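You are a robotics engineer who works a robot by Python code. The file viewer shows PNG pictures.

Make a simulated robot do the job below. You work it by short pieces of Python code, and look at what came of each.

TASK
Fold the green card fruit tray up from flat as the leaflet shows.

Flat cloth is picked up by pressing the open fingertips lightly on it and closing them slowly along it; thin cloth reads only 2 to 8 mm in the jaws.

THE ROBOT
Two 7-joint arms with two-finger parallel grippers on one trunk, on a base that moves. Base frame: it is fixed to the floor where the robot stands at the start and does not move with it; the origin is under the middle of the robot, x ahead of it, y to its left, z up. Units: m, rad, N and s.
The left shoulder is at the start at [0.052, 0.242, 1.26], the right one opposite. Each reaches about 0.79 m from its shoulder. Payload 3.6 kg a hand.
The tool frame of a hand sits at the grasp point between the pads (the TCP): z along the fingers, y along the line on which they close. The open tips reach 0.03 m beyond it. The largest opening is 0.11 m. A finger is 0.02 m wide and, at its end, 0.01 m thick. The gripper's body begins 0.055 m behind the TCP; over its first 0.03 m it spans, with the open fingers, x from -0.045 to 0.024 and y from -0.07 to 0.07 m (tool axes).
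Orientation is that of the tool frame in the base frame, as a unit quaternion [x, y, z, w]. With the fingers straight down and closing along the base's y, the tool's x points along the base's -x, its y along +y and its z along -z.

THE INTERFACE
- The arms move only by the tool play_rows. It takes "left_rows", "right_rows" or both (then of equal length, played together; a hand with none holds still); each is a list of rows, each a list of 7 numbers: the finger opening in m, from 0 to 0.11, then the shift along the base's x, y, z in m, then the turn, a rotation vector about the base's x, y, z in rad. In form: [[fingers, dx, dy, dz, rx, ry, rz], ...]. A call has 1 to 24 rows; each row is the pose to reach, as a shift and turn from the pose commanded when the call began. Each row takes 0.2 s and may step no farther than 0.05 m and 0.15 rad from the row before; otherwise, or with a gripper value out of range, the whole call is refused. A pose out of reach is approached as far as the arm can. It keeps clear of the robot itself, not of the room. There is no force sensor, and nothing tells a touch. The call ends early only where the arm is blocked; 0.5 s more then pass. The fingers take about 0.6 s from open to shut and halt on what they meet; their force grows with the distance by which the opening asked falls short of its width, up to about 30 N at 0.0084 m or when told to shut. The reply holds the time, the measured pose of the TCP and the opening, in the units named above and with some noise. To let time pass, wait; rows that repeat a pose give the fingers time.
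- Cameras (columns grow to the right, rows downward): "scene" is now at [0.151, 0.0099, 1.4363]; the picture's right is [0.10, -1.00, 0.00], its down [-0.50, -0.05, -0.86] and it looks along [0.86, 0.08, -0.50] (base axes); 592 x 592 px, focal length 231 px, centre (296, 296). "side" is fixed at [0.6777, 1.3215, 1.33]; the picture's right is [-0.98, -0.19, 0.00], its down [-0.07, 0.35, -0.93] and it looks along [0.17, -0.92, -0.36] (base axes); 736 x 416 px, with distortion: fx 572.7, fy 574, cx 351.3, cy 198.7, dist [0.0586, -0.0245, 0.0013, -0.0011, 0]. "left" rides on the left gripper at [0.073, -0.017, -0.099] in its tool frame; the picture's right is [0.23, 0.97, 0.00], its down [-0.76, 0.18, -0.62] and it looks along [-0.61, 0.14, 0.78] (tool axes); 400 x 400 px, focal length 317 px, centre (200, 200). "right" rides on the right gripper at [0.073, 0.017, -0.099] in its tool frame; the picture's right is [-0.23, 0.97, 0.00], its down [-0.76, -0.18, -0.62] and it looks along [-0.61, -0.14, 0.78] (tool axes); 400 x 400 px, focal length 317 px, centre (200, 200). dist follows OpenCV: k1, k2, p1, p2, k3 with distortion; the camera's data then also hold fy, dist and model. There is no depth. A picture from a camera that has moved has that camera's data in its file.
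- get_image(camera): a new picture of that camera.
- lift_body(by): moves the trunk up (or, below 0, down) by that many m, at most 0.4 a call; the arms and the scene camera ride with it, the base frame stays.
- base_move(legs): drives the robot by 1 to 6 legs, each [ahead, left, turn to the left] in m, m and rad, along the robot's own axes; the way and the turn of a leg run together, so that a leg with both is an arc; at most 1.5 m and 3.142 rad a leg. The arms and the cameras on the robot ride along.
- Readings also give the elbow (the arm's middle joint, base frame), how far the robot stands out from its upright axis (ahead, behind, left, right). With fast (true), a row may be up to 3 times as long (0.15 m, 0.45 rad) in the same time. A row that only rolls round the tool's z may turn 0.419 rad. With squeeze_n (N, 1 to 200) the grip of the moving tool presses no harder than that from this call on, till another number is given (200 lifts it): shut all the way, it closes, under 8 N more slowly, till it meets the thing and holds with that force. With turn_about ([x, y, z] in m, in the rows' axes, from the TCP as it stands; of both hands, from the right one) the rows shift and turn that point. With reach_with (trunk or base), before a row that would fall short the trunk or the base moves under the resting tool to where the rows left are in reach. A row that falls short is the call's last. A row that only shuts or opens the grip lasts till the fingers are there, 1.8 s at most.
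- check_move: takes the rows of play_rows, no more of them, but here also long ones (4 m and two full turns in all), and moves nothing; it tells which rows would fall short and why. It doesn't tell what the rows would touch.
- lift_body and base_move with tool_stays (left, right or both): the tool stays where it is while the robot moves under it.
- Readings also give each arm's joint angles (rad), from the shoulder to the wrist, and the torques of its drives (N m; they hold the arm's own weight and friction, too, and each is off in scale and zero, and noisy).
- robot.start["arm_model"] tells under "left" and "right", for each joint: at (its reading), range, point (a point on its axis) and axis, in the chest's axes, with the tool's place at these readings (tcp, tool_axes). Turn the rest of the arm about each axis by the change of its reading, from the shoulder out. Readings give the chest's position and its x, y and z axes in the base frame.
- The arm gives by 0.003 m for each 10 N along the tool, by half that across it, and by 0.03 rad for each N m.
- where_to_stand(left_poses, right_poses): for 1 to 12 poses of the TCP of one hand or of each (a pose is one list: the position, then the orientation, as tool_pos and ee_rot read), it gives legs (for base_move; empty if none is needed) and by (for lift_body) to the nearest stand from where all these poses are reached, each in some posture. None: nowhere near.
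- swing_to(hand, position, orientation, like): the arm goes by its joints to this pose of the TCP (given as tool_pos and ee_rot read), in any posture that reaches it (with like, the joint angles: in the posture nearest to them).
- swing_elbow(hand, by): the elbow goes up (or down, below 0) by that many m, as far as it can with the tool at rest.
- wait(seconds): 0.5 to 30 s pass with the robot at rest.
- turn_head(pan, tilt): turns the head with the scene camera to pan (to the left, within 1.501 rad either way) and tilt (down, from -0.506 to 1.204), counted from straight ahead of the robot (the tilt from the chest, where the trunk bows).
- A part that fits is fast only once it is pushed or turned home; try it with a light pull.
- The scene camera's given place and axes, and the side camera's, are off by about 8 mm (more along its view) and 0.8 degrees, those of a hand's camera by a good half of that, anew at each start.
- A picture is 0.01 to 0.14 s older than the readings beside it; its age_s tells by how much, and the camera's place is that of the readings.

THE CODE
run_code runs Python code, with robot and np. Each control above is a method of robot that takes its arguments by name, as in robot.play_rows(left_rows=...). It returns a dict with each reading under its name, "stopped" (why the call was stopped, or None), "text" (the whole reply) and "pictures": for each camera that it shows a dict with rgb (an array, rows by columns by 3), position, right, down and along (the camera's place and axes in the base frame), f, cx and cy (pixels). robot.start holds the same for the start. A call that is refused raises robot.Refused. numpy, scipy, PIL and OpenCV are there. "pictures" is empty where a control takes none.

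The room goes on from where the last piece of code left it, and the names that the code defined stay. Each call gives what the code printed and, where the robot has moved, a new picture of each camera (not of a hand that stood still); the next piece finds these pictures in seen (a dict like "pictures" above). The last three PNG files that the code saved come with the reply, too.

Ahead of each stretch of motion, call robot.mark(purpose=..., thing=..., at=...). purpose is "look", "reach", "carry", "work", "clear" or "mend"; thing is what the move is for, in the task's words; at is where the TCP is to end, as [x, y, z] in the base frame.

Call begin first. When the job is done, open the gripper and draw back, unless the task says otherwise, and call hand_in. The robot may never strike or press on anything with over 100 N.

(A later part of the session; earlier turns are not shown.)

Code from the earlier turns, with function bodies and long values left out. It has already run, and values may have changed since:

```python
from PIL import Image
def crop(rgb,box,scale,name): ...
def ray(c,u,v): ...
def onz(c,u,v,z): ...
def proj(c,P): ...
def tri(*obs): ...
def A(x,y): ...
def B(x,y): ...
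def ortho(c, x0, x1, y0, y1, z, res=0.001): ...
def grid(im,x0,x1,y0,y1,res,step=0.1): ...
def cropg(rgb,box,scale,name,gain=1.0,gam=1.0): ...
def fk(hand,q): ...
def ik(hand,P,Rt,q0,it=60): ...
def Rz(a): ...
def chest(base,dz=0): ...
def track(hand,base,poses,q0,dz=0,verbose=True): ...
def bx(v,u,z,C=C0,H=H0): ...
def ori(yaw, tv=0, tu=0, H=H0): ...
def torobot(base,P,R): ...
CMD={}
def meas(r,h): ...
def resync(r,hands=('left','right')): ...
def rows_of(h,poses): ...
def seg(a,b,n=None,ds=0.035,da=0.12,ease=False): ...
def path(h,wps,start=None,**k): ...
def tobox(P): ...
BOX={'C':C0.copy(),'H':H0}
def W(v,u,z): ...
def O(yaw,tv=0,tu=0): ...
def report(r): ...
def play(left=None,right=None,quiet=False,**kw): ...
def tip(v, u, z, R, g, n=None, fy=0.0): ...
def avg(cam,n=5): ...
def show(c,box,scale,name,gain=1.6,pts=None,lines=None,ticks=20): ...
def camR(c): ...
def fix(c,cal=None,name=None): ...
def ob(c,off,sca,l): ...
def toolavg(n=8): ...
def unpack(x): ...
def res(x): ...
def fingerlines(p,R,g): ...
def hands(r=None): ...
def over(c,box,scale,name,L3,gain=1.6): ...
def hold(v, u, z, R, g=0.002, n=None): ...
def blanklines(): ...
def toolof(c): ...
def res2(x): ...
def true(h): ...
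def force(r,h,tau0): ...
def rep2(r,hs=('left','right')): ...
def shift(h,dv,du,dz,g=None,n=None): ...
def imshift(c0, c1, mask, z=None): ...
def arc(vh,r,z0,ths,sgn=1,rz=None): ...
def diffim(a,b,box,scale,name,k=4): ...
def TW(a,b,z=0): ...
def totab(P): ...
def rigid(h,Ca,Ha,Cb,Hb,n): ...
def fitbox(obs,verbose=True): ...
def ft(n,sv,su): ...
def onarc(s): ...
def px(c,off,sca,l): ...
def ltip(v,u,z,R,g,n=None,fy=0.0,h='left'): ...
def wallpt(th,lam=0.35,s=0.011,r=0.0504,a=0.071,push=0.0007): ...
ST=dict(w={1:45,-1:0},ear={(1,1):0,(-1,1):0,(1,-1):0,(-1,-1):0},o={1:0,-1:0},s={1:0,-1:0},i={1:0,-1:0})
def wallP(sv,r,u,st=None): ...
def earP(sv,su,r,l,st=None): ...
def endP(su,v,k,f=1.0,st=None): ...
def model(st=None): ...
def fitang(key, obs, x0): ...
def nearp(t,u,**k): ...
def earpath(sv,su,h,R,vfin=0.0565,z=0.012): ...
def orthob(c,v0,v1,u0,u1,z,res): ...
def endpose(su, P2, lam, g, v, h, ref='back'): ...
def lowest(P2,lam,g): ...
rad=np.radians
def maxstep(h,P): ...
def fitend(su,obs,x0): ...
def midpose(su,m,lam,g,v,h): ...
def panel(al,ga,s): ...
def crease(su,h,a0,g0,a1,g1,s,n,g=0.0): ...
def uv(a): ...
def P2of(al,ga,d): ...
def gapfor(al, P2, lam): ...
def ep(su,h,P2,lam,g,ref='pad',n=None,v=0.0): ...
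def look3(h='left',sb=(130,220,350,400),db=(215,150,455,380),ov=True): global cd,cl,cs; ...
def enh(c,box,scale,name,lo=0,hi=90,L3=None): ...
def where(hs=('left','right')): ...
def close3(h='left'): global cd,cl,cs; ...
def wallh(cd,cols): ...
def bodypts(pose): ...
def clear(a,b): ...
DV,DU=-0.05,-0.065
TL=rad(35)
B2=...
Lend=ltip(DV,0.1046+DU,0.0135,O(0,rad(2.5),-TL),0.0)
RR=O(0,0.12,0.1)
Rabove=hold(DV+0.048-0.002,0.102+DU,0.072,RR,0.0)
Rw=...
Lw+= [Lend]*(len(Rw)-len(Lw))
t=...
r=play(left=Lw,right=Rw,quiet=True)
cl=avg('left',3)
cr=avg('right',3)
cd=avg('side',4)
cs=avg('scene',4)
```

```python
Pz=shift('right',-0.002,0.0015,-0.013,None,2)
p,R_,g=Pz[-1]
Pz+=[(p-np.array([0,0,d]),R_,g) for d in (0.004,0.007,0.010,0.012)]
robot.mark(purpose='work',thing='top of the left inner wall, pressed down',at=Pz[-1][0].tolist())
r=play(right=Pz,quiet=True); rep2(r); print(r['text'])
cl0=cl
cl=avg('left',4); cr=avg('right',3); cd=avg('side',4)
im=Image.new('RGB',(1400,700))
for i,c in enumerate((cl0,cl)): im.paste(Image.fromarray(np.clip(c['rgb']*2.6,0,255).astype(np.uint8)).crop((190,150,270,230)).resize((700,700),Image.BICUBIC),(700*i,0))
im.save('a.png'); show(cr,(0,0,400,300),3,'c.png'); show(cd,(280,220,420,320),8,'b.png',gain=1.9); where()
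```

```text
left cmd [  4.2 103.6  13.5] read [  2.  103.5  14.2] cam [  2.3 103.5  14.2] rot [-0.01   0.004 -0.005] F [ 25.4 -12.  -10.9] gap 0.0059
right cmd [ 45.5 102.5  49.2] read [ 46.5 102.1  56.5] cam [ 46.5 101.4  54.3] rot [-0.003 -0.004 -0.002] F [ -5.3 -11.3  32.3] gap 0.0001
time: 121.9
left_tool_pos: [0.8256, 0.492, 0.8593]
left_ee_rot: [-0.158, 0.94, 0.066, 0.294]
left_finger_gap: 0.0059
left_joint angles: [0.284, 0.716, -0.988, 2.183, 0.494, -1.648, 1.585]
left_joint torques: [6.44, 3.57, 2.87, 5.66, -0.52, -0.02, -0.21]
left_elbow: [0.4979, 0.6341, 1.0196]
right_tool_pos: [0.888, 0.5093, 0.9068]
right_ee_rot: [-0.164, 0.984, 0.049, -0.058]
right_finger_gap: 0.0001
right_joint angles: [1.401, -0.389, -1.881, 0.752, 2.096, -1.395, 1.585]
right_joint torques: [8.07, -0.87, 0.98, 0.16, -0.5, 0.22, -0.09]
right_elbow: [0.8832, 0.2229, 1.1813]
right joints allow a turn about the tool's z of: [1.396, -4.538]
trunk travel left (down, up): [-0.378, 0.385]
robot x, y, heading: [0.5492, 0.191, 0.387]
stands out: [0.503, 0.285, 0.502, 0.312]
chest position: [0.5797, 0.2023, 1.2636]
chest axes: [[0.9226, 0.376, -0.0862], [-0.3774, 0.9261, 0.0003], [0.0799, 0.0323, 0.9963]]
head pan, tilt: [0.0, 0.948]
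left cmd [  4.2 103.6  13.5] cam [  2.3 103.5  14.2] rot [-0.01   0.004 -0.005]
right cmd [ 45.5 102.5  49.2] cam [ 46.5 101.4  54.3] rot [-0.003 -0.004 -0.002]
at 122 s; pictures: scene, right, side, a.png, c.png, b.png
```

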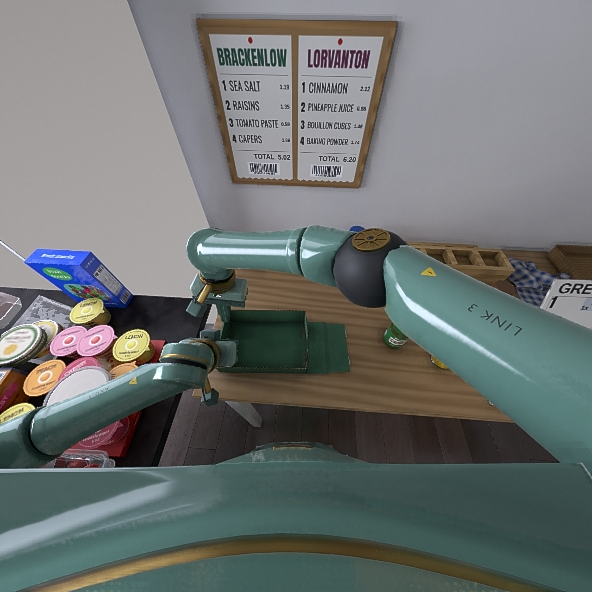

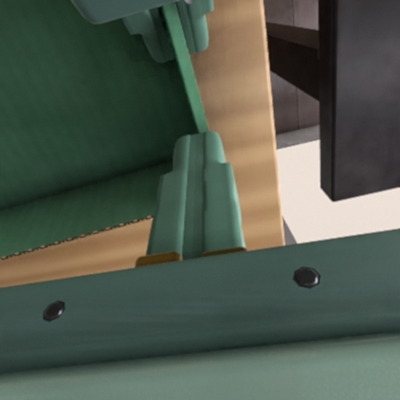

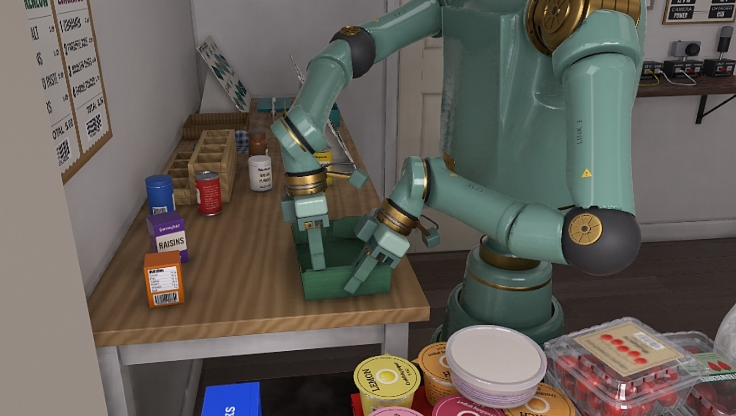

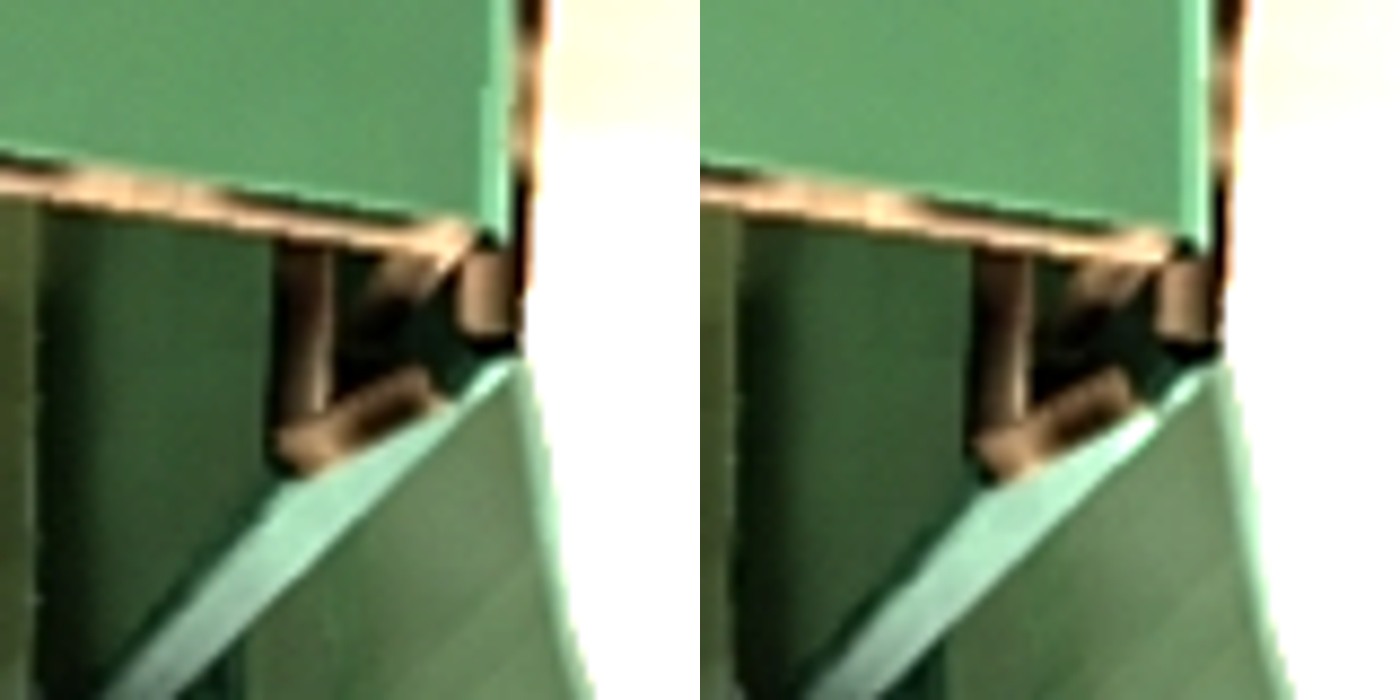

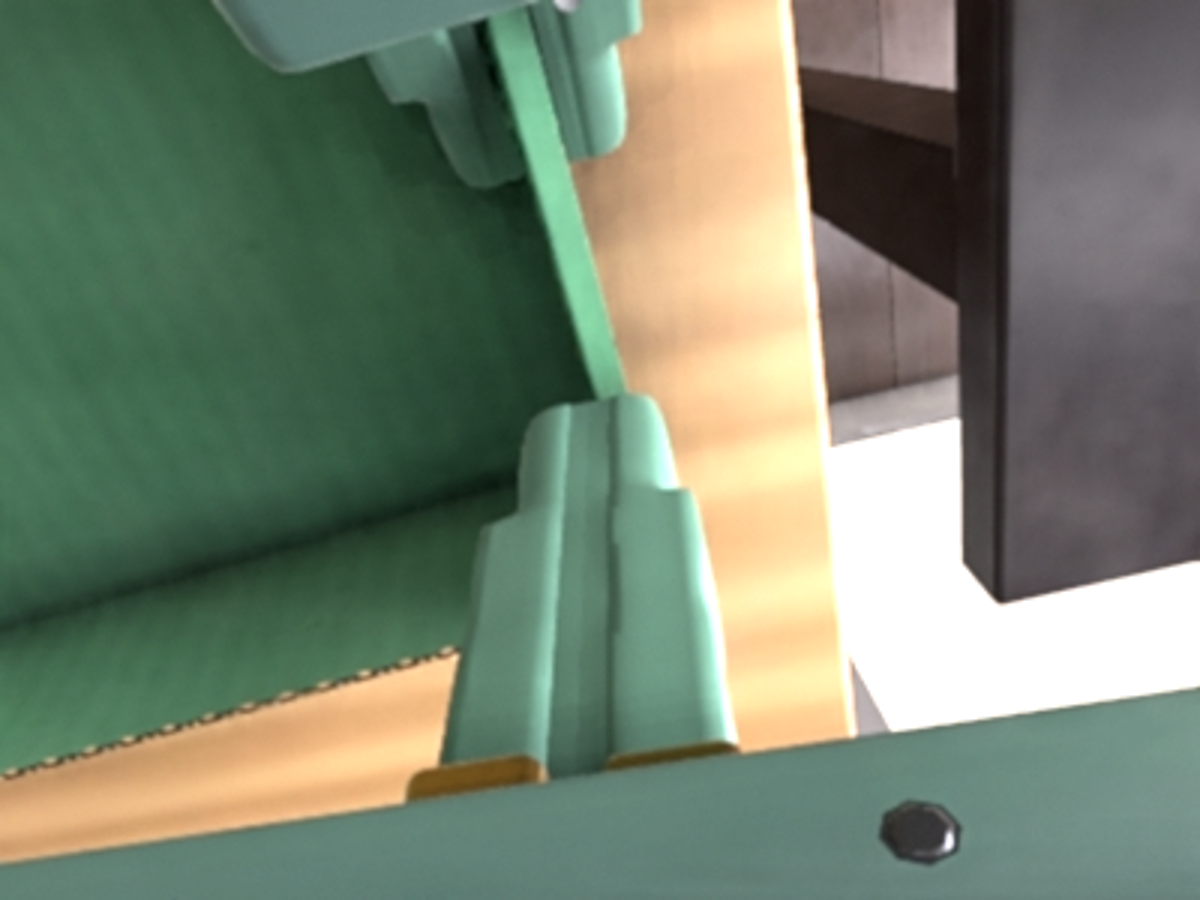

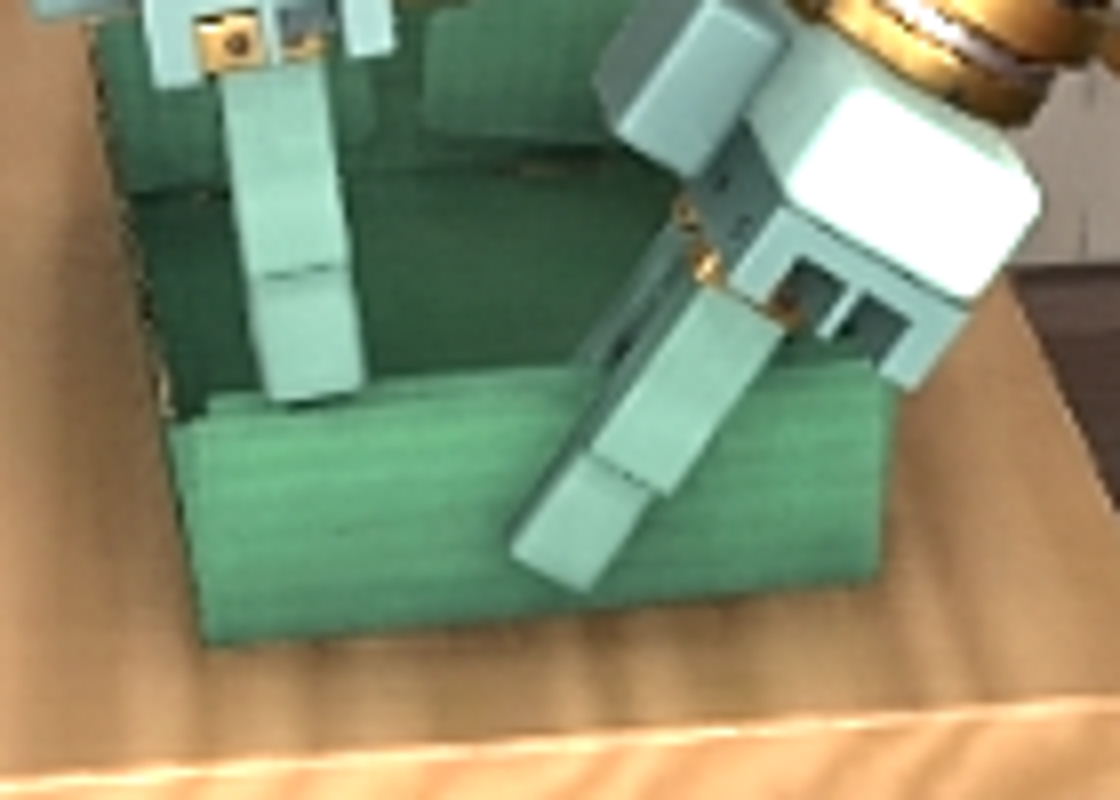

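```python
pl,Rl,_=CMD['left']; p,R_,g=CMD['right']
Lw=[(pl,Rl,0.0075)]*6
Pz=[(p+Rz(BOX['H'])@np.array([0,-du,-d]),R_,g) for du,d in ((0,0),(0.0003,0.001),(0.0006,0.0025),(0.0009,0.004),(0.0012,0.005),(0.0012,0.0055))]
robot.mark(purpose='work',thing='top of the left inner wall, pressed down',at=Pz[-1][0].tolist())
r=play(left=Lw,right=Pz,quiet=True); rep2(r); print(r['text'][:60],'...',r['text'][-120:])
def sect(cs_,box=(190,150,270,230)):
    im=Image.new('RGB',(700*len(cs_),700))
    for i,c in enumerate(cs_): im.paste(Image.fromarray(np.clip(c['rgb']*2.6,0,255).astype(np.uint8)).crop(box).resize((700,700),Image.BICUBIC),(700*i,0))
    im.save('a.png')
cl0=cl
cl=avg('left',4); cr=avg('right',3); cd=avg('side',4)
sect([cl0,cl]); show(cr,(0,0,400,300),3,'c.png'); show(cd,(280,220,420,320),8,'b.png',gain=1.9); where()
```

```text
left cmd [  4.2 103.6  13.5] read [  1.7 103.9  14.3] cam [  1.3 105.   14.1] rot [ 0.002 -0.001 -0.002] F [ 23.3 -10.6 -10.2] gap 0.0076
right cmd [ 45.5 101.3  43.7] read [47.3 99.8 51.9] cam [46.3 99.2 51.5] rot [-0.    -0.002  0.002] F [-1.9 -8.2 31.5] gap 0.0001
time: 123.7
left_tool_pos: [0.8253, 0.492, 0.8595]
left_ee_r ... 
chest axes: [[0.9226, 0.3761, -0.0859], [-0.3774, 0.926, 0.0004], [0.0797, 0.032, 0.9963]]
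head pan, tilt: [0.0, 0.948]
left cmd [  4.2 103.6  13.5] cam [  1.3 105.   14.1] rot [ 0.002 -0.001 -0.002]
right cmd [ 45.5 101.3  43.7] cam [46.3 99.2 51.5] rot [-0.    -0.002  0.002]
at 124 s; pictures: scene, right, side, a.png, c.png, b.png
```

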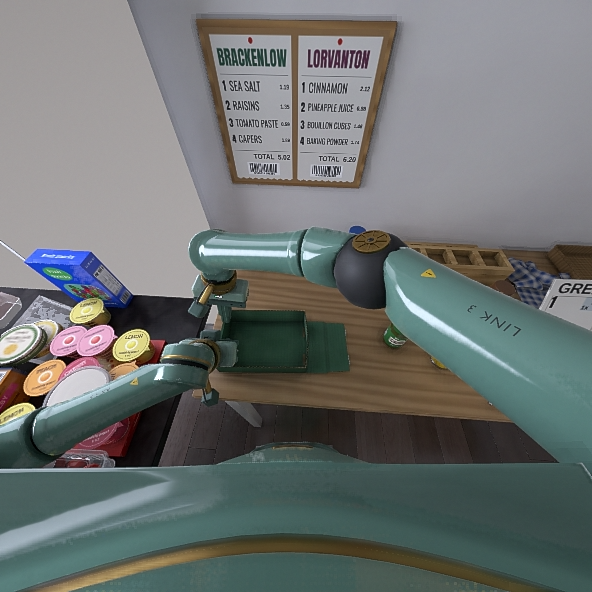

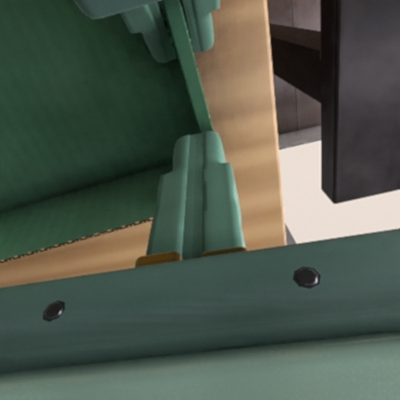

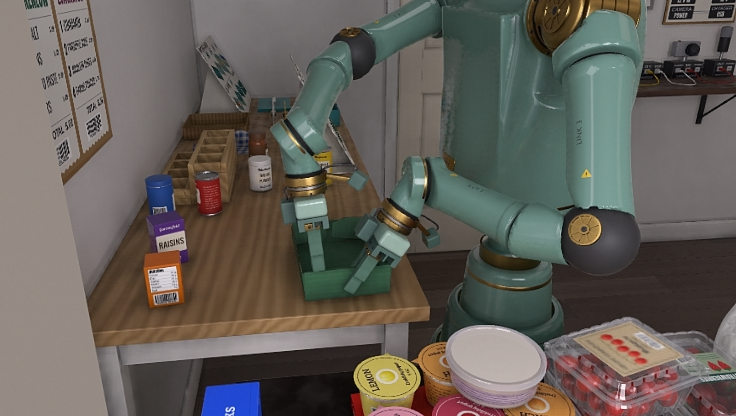

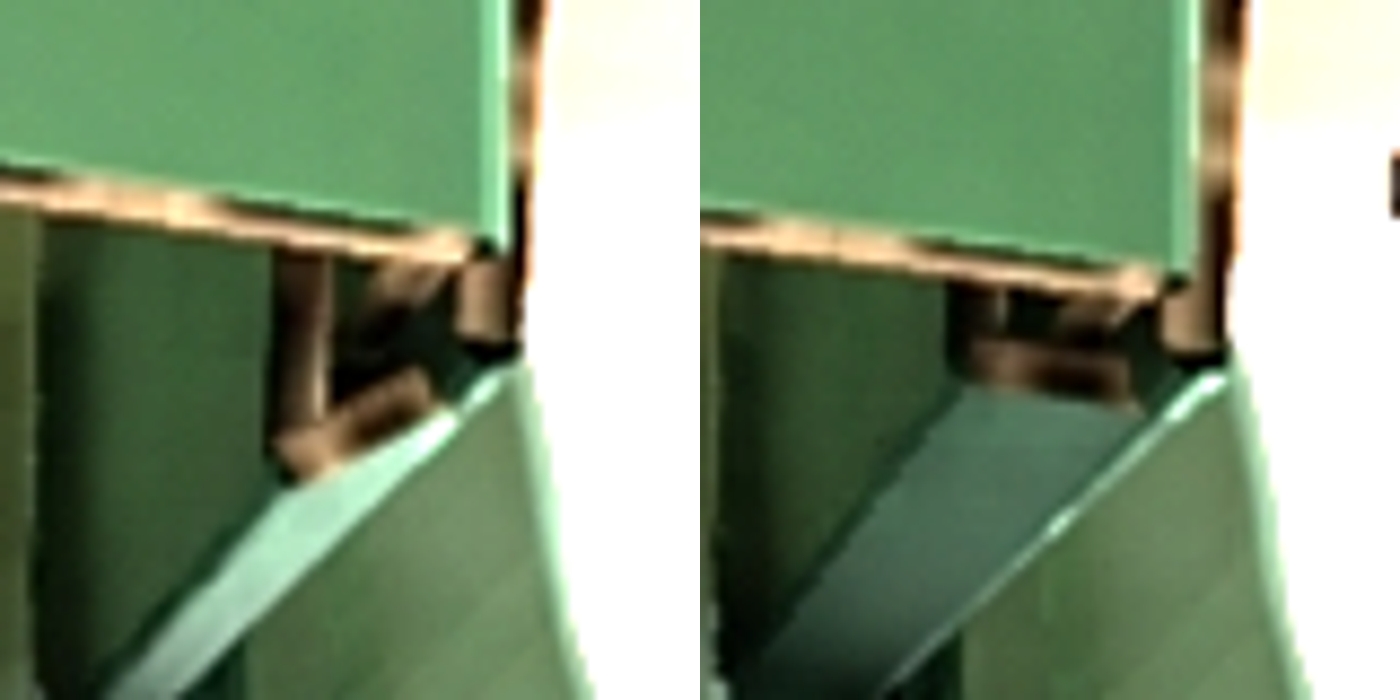

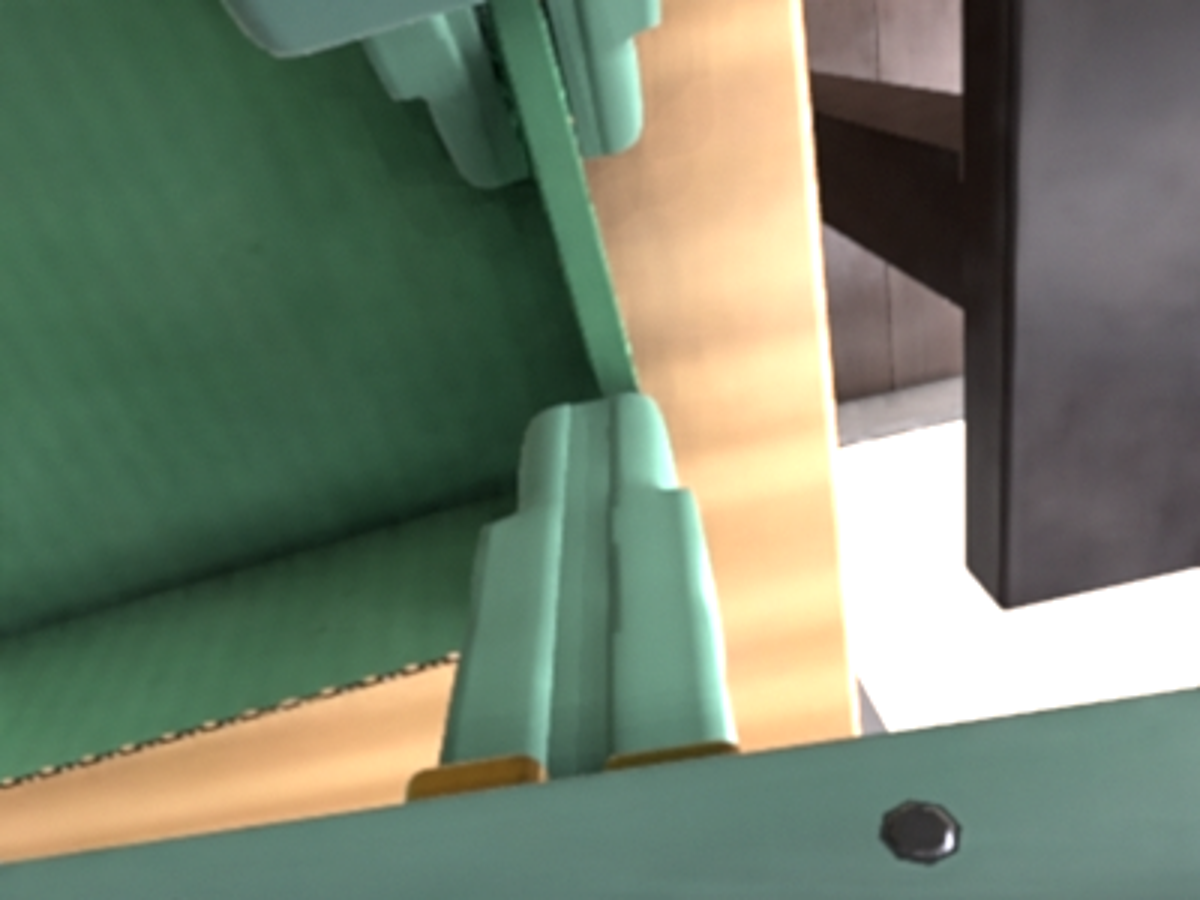

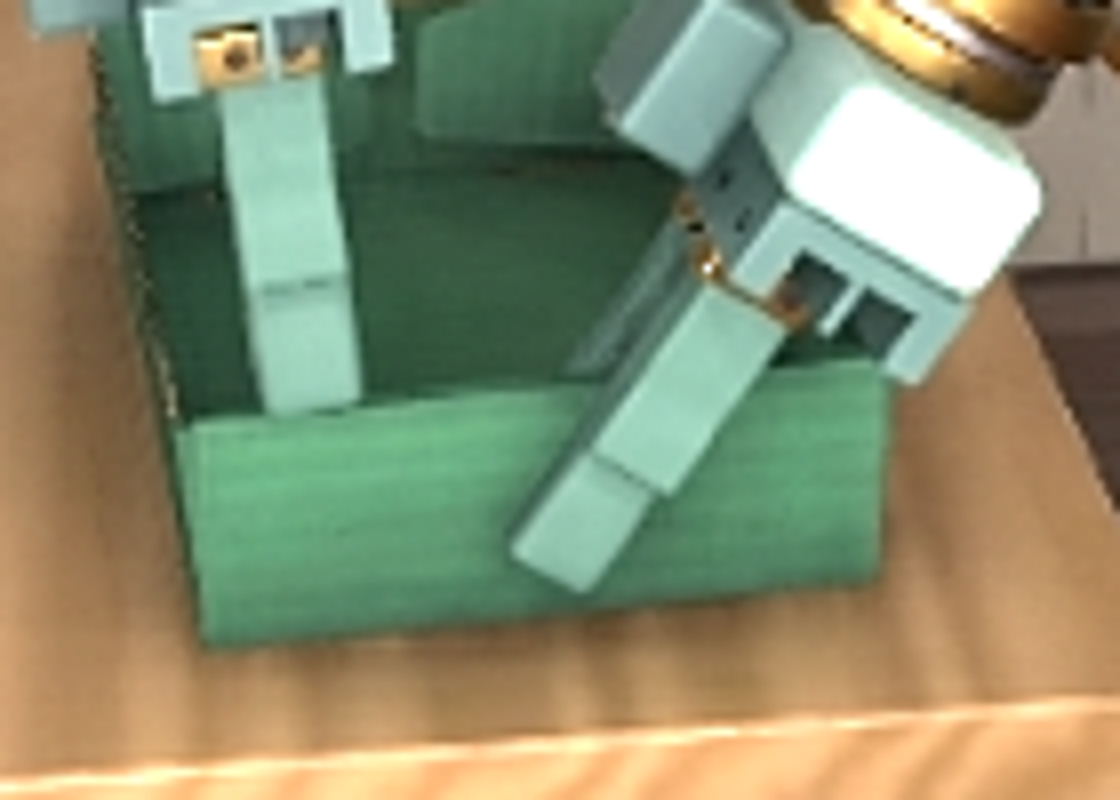

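```python
Pz=shift('right',0,0.0005,0.010,None,2)+[shift('right',0,-0.002,0.028,None,1)[-1]]
robot.mark(purpose='clear',thing='top of the left inner wall',at=Pz[-1][0].tolist())
r=play(right=Pz,quiet=True); rep2(r)
cl0=cl
cl=avg('left',4); cr=avg('right',3); cd=avg('side',4)
sect([cl0,cl]); show(cr,(0,0,400,300),3,'c.png'); show(cd,(280,220,420,320),8,'b.png',gain=1.9); where()
```

```text
left cmd [  4.2 103.6  13.5] read [  4.1 105.7  16.8] cam [  2.8 104.4  14. ] rot [ 0.001  0.002 -0.004] F [ 23.8 -11.6  -9.2] gap 0.0075
right cmd [45.5 99.3 71.7] read [46.4 96.9 71.9] cam [45.8 95.4 70.9] rot [-0.006  0.003 -0.   ] F [ -4.9 -10.6   9.4] gap 0.0001
left cmd [  4.2 103.6  13.5] cam [  2.8 104.4  14. ] rot [ 0.001  0.002 -0.004]
right cmd [45.5 99.3 71.7] cam [45.8 95.4 70.9] rot [-0.006  0.003 -0.   ]
at 125 s; pictures: scene, right, side, a.png, c.png, b.png
```

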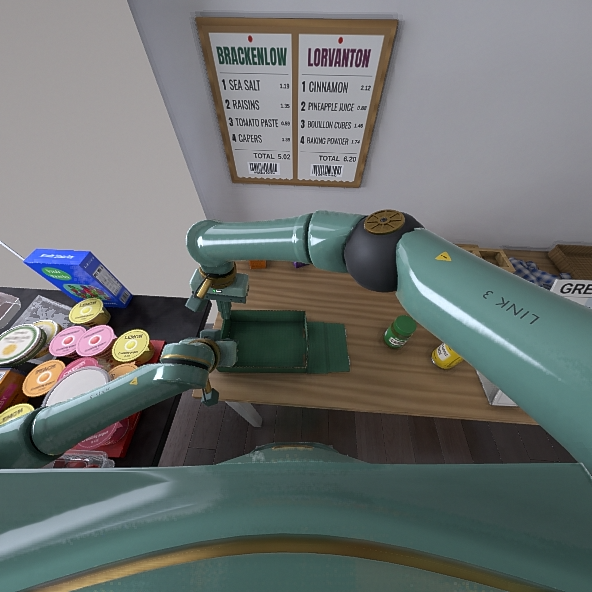

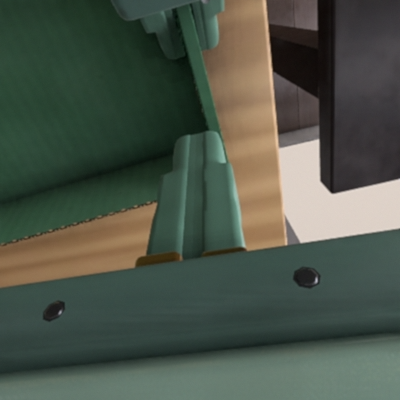

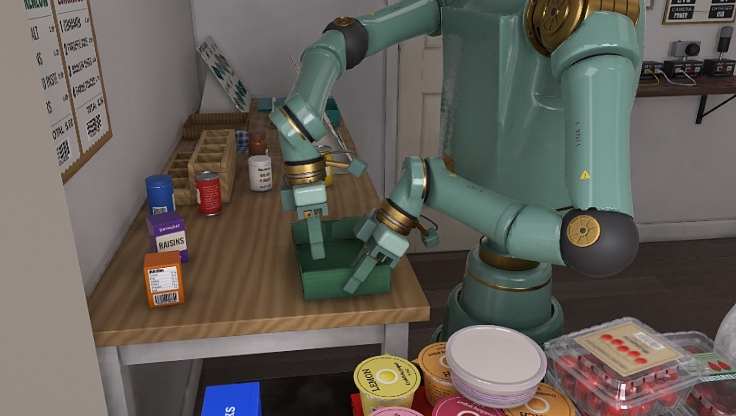

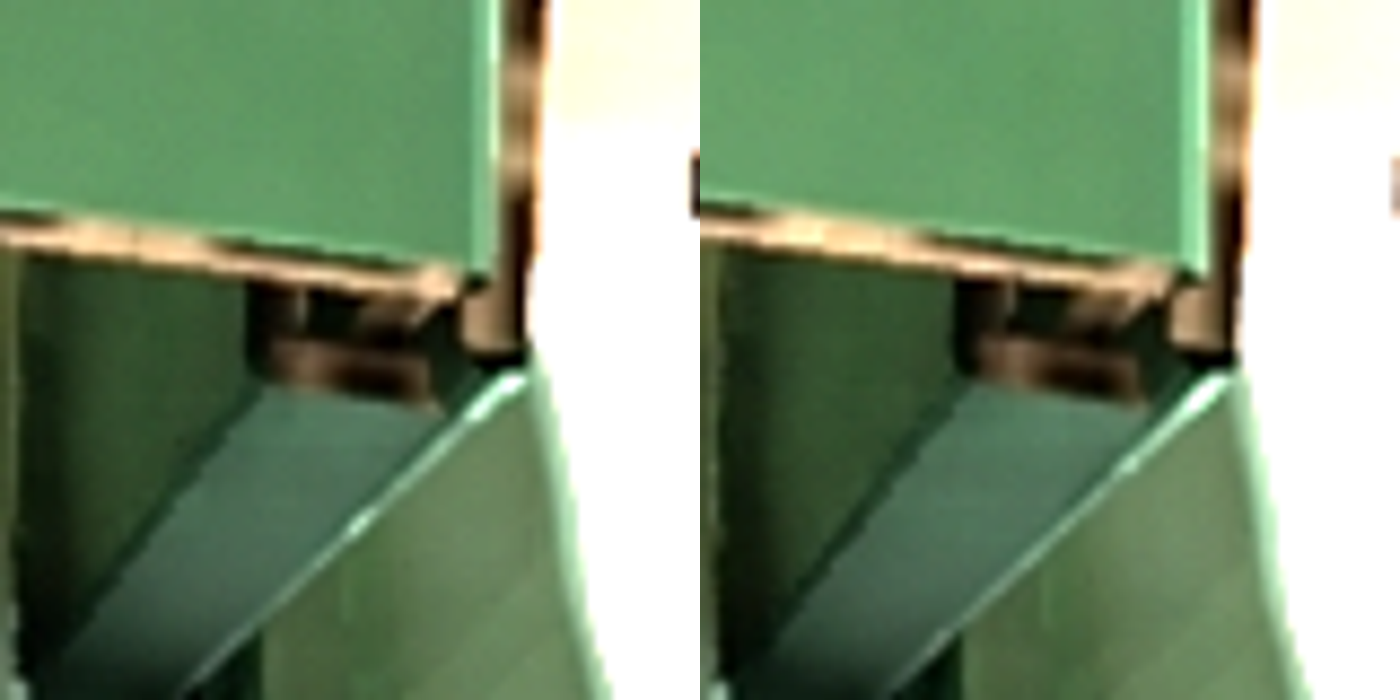

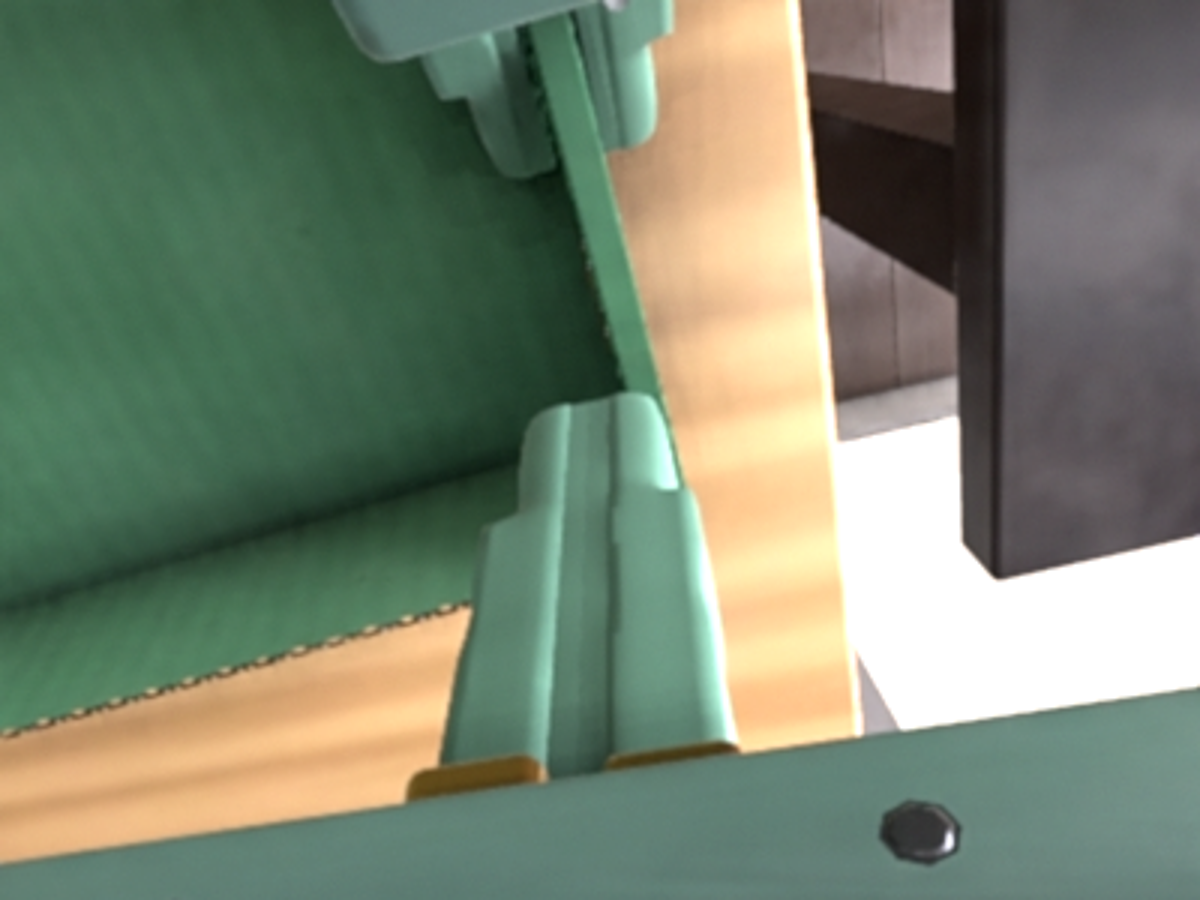

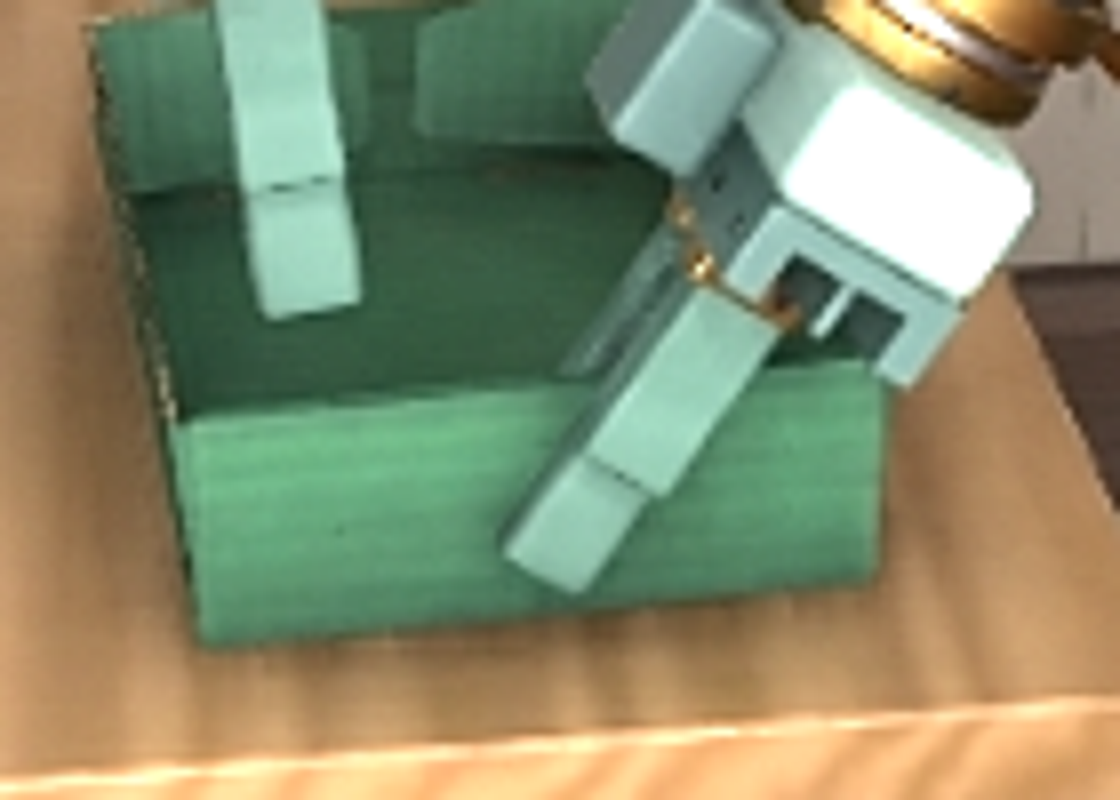

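```python
pl,Rl,_=CMD['left']
robot.mark(purpose='clear',thing='left end wall, checking that the tabs hold',at=pl.tolist())
r=play(left=[(pl,Rl,0.02)],quiet=True); rep2(r)
cl0=cl
cl=avg('left',4); cr=avg('right',4); cs=avg('scene',5)
sect([cl0,cl],(160,140,290,270)); show(cr,(80,0,280,160),6,'c.png',gain=2.2); show(cs,(190,280,370,400),7,'b.png',gain=1.9); where()
```

```text
left cmd [  4.2 103.6  13.5] read [  1.8 103.6  14.9] cam [  1.2 103.6  15.2] rot [-0.     0.001 -0.001] F [ 25.8 -13.2 -11.3] gap 0.0203
right cmd [45.5 99.3 71.7] read [46.1 97.2 71.7] cam [45.4 95.8 70.7] rot [-0.006  0.004  0.   ] F [-4.4 -8.7  8. ] gap 0.0001
left cmd [  4.2 103.6  13.5] cam [  1.2 103.6  15.2] rot [-0.     0.001 -0.001]
right cmd [45.5 99.3 71.7] cam [45.4 95.8 70.7] rot [-0.006  0.004  0.   ]
at 126 s; pictures: scene, left, side, a.png, c.png, b.png
```

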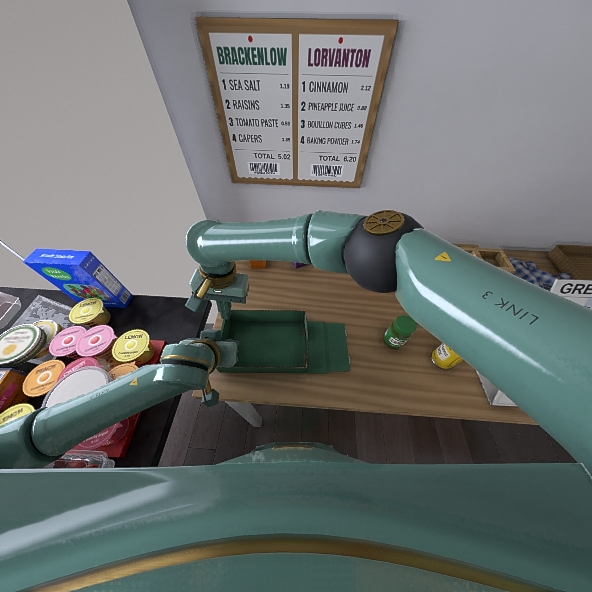

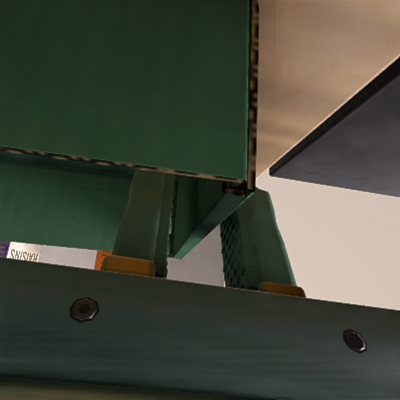

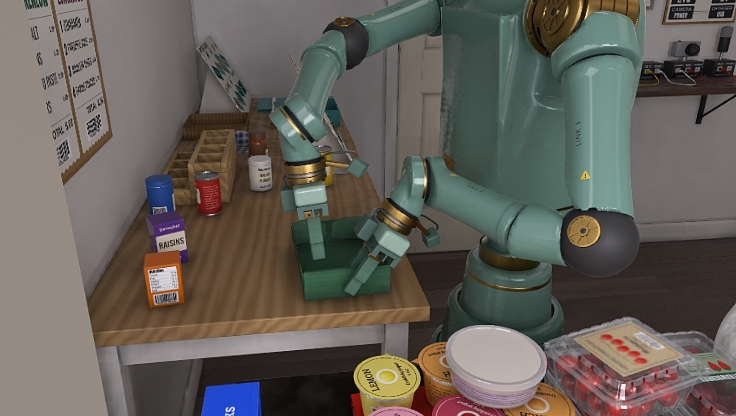

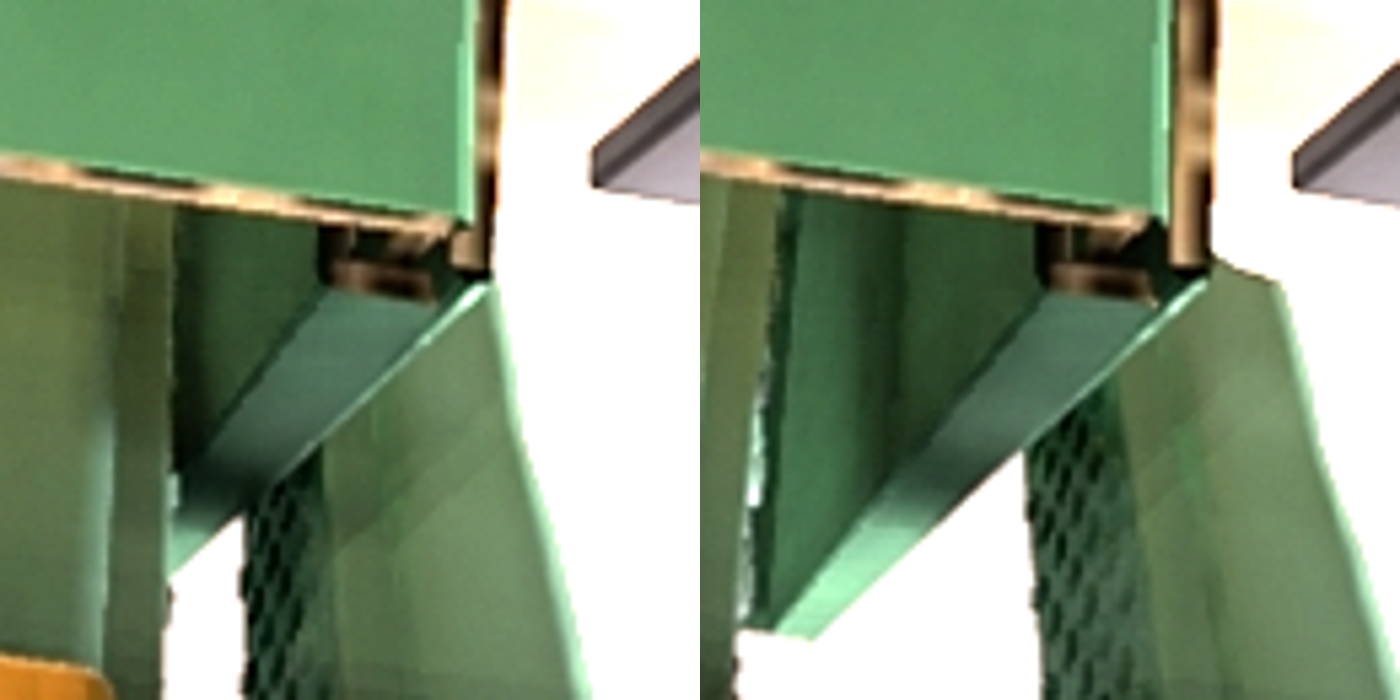

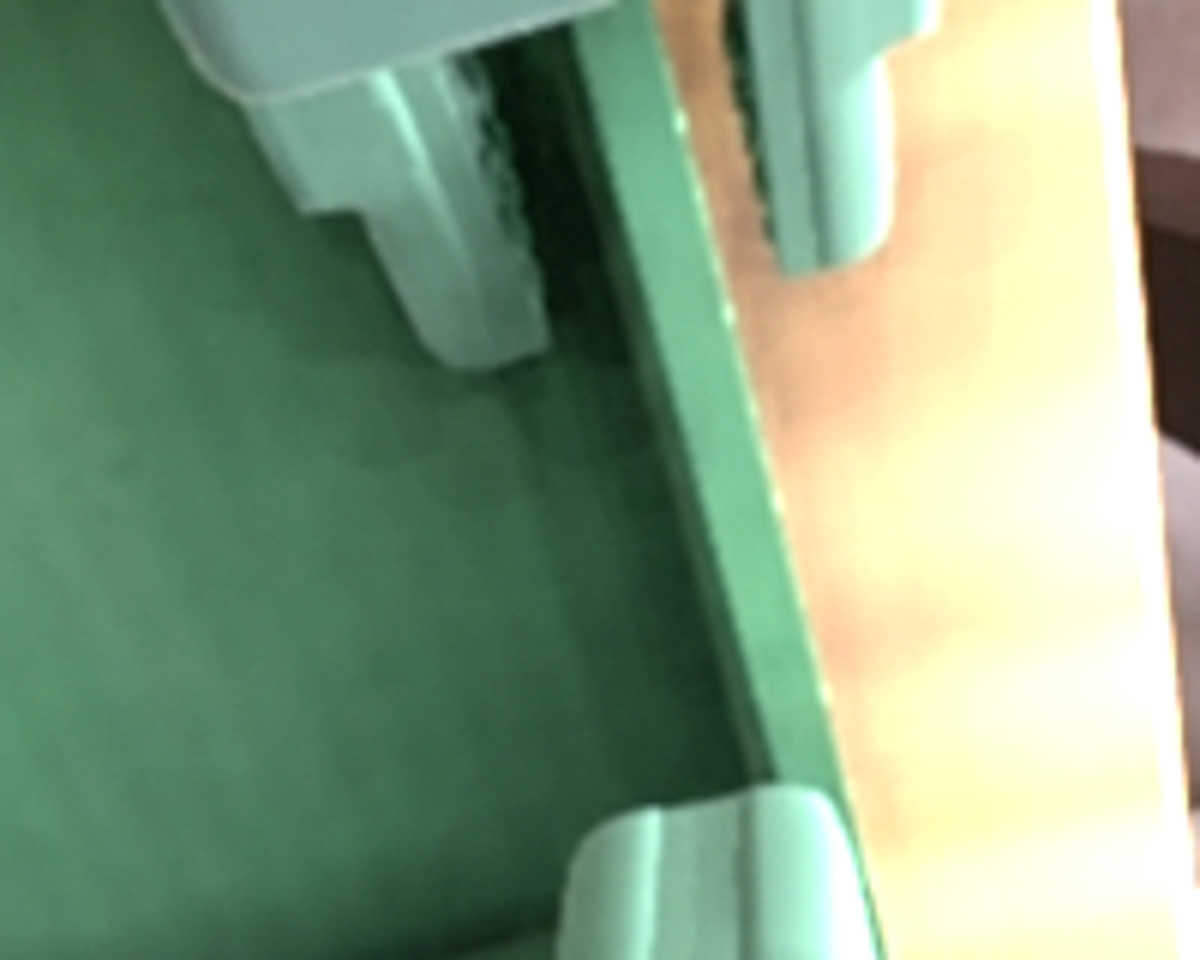

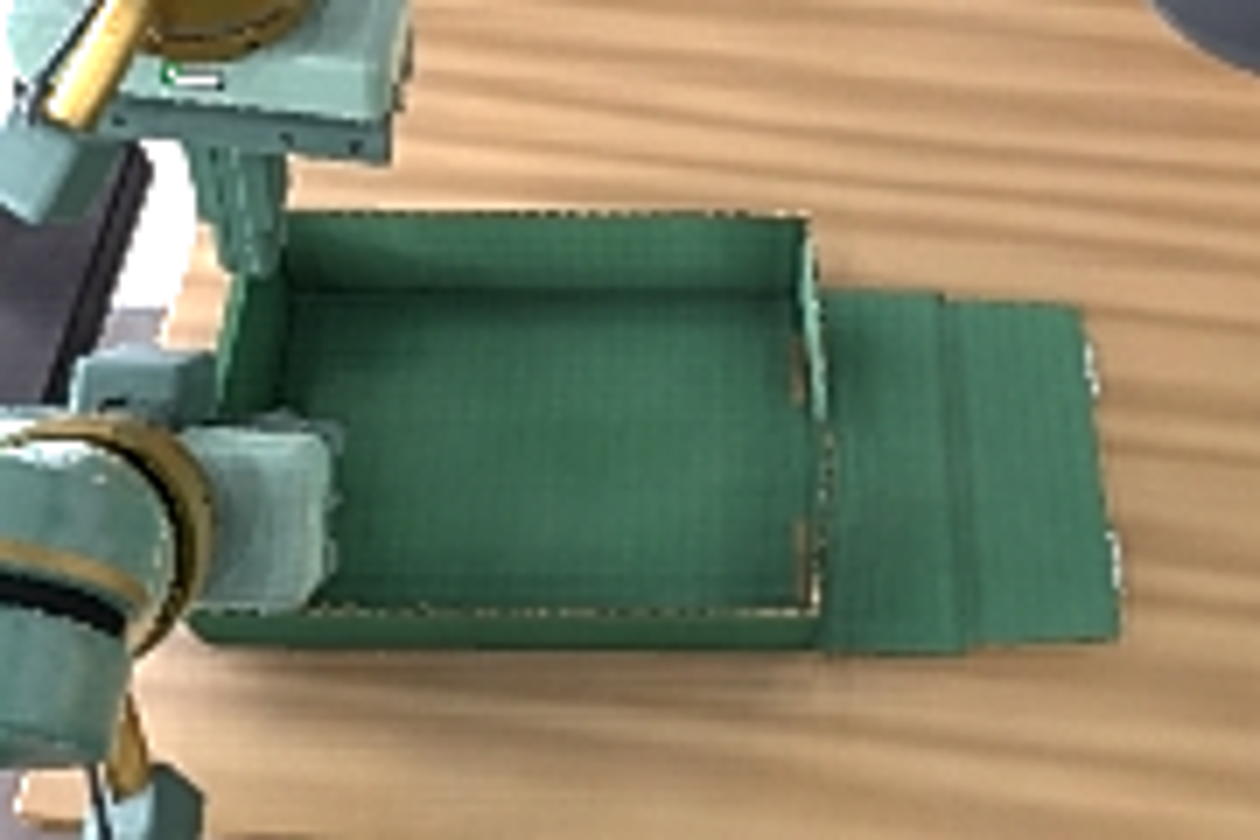

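```python
cd=avg('side',5)
ST['o'][1]=89; ST['s'][1]=90; ST['i'][1]=90; ST['w']={1:88,-1:88}
Ph=W(0,0.103,0); BOX['H']+=0.04; BOX['C']=Ph-Rz(BOX['H'])@np.array([0,0.103,0])
over(cs,(190,280,370,400),7,'a.png',model(),gain=1.9); over(cd,(270,200,420,320),8,'b.png',model(),gain=1.9); over(cr,(0,0,400,300),3,'c.png',model())
print(tobox(TW(0.174,-0.503,0.09)) if TW.__code__.co_argcount>2 else tobox(TW(0.174,-0.503)))
```

```text
[ 0.0171 -0.3531  0.09  ]
at 126 s; pictures: a.png, b.png, c.png
```

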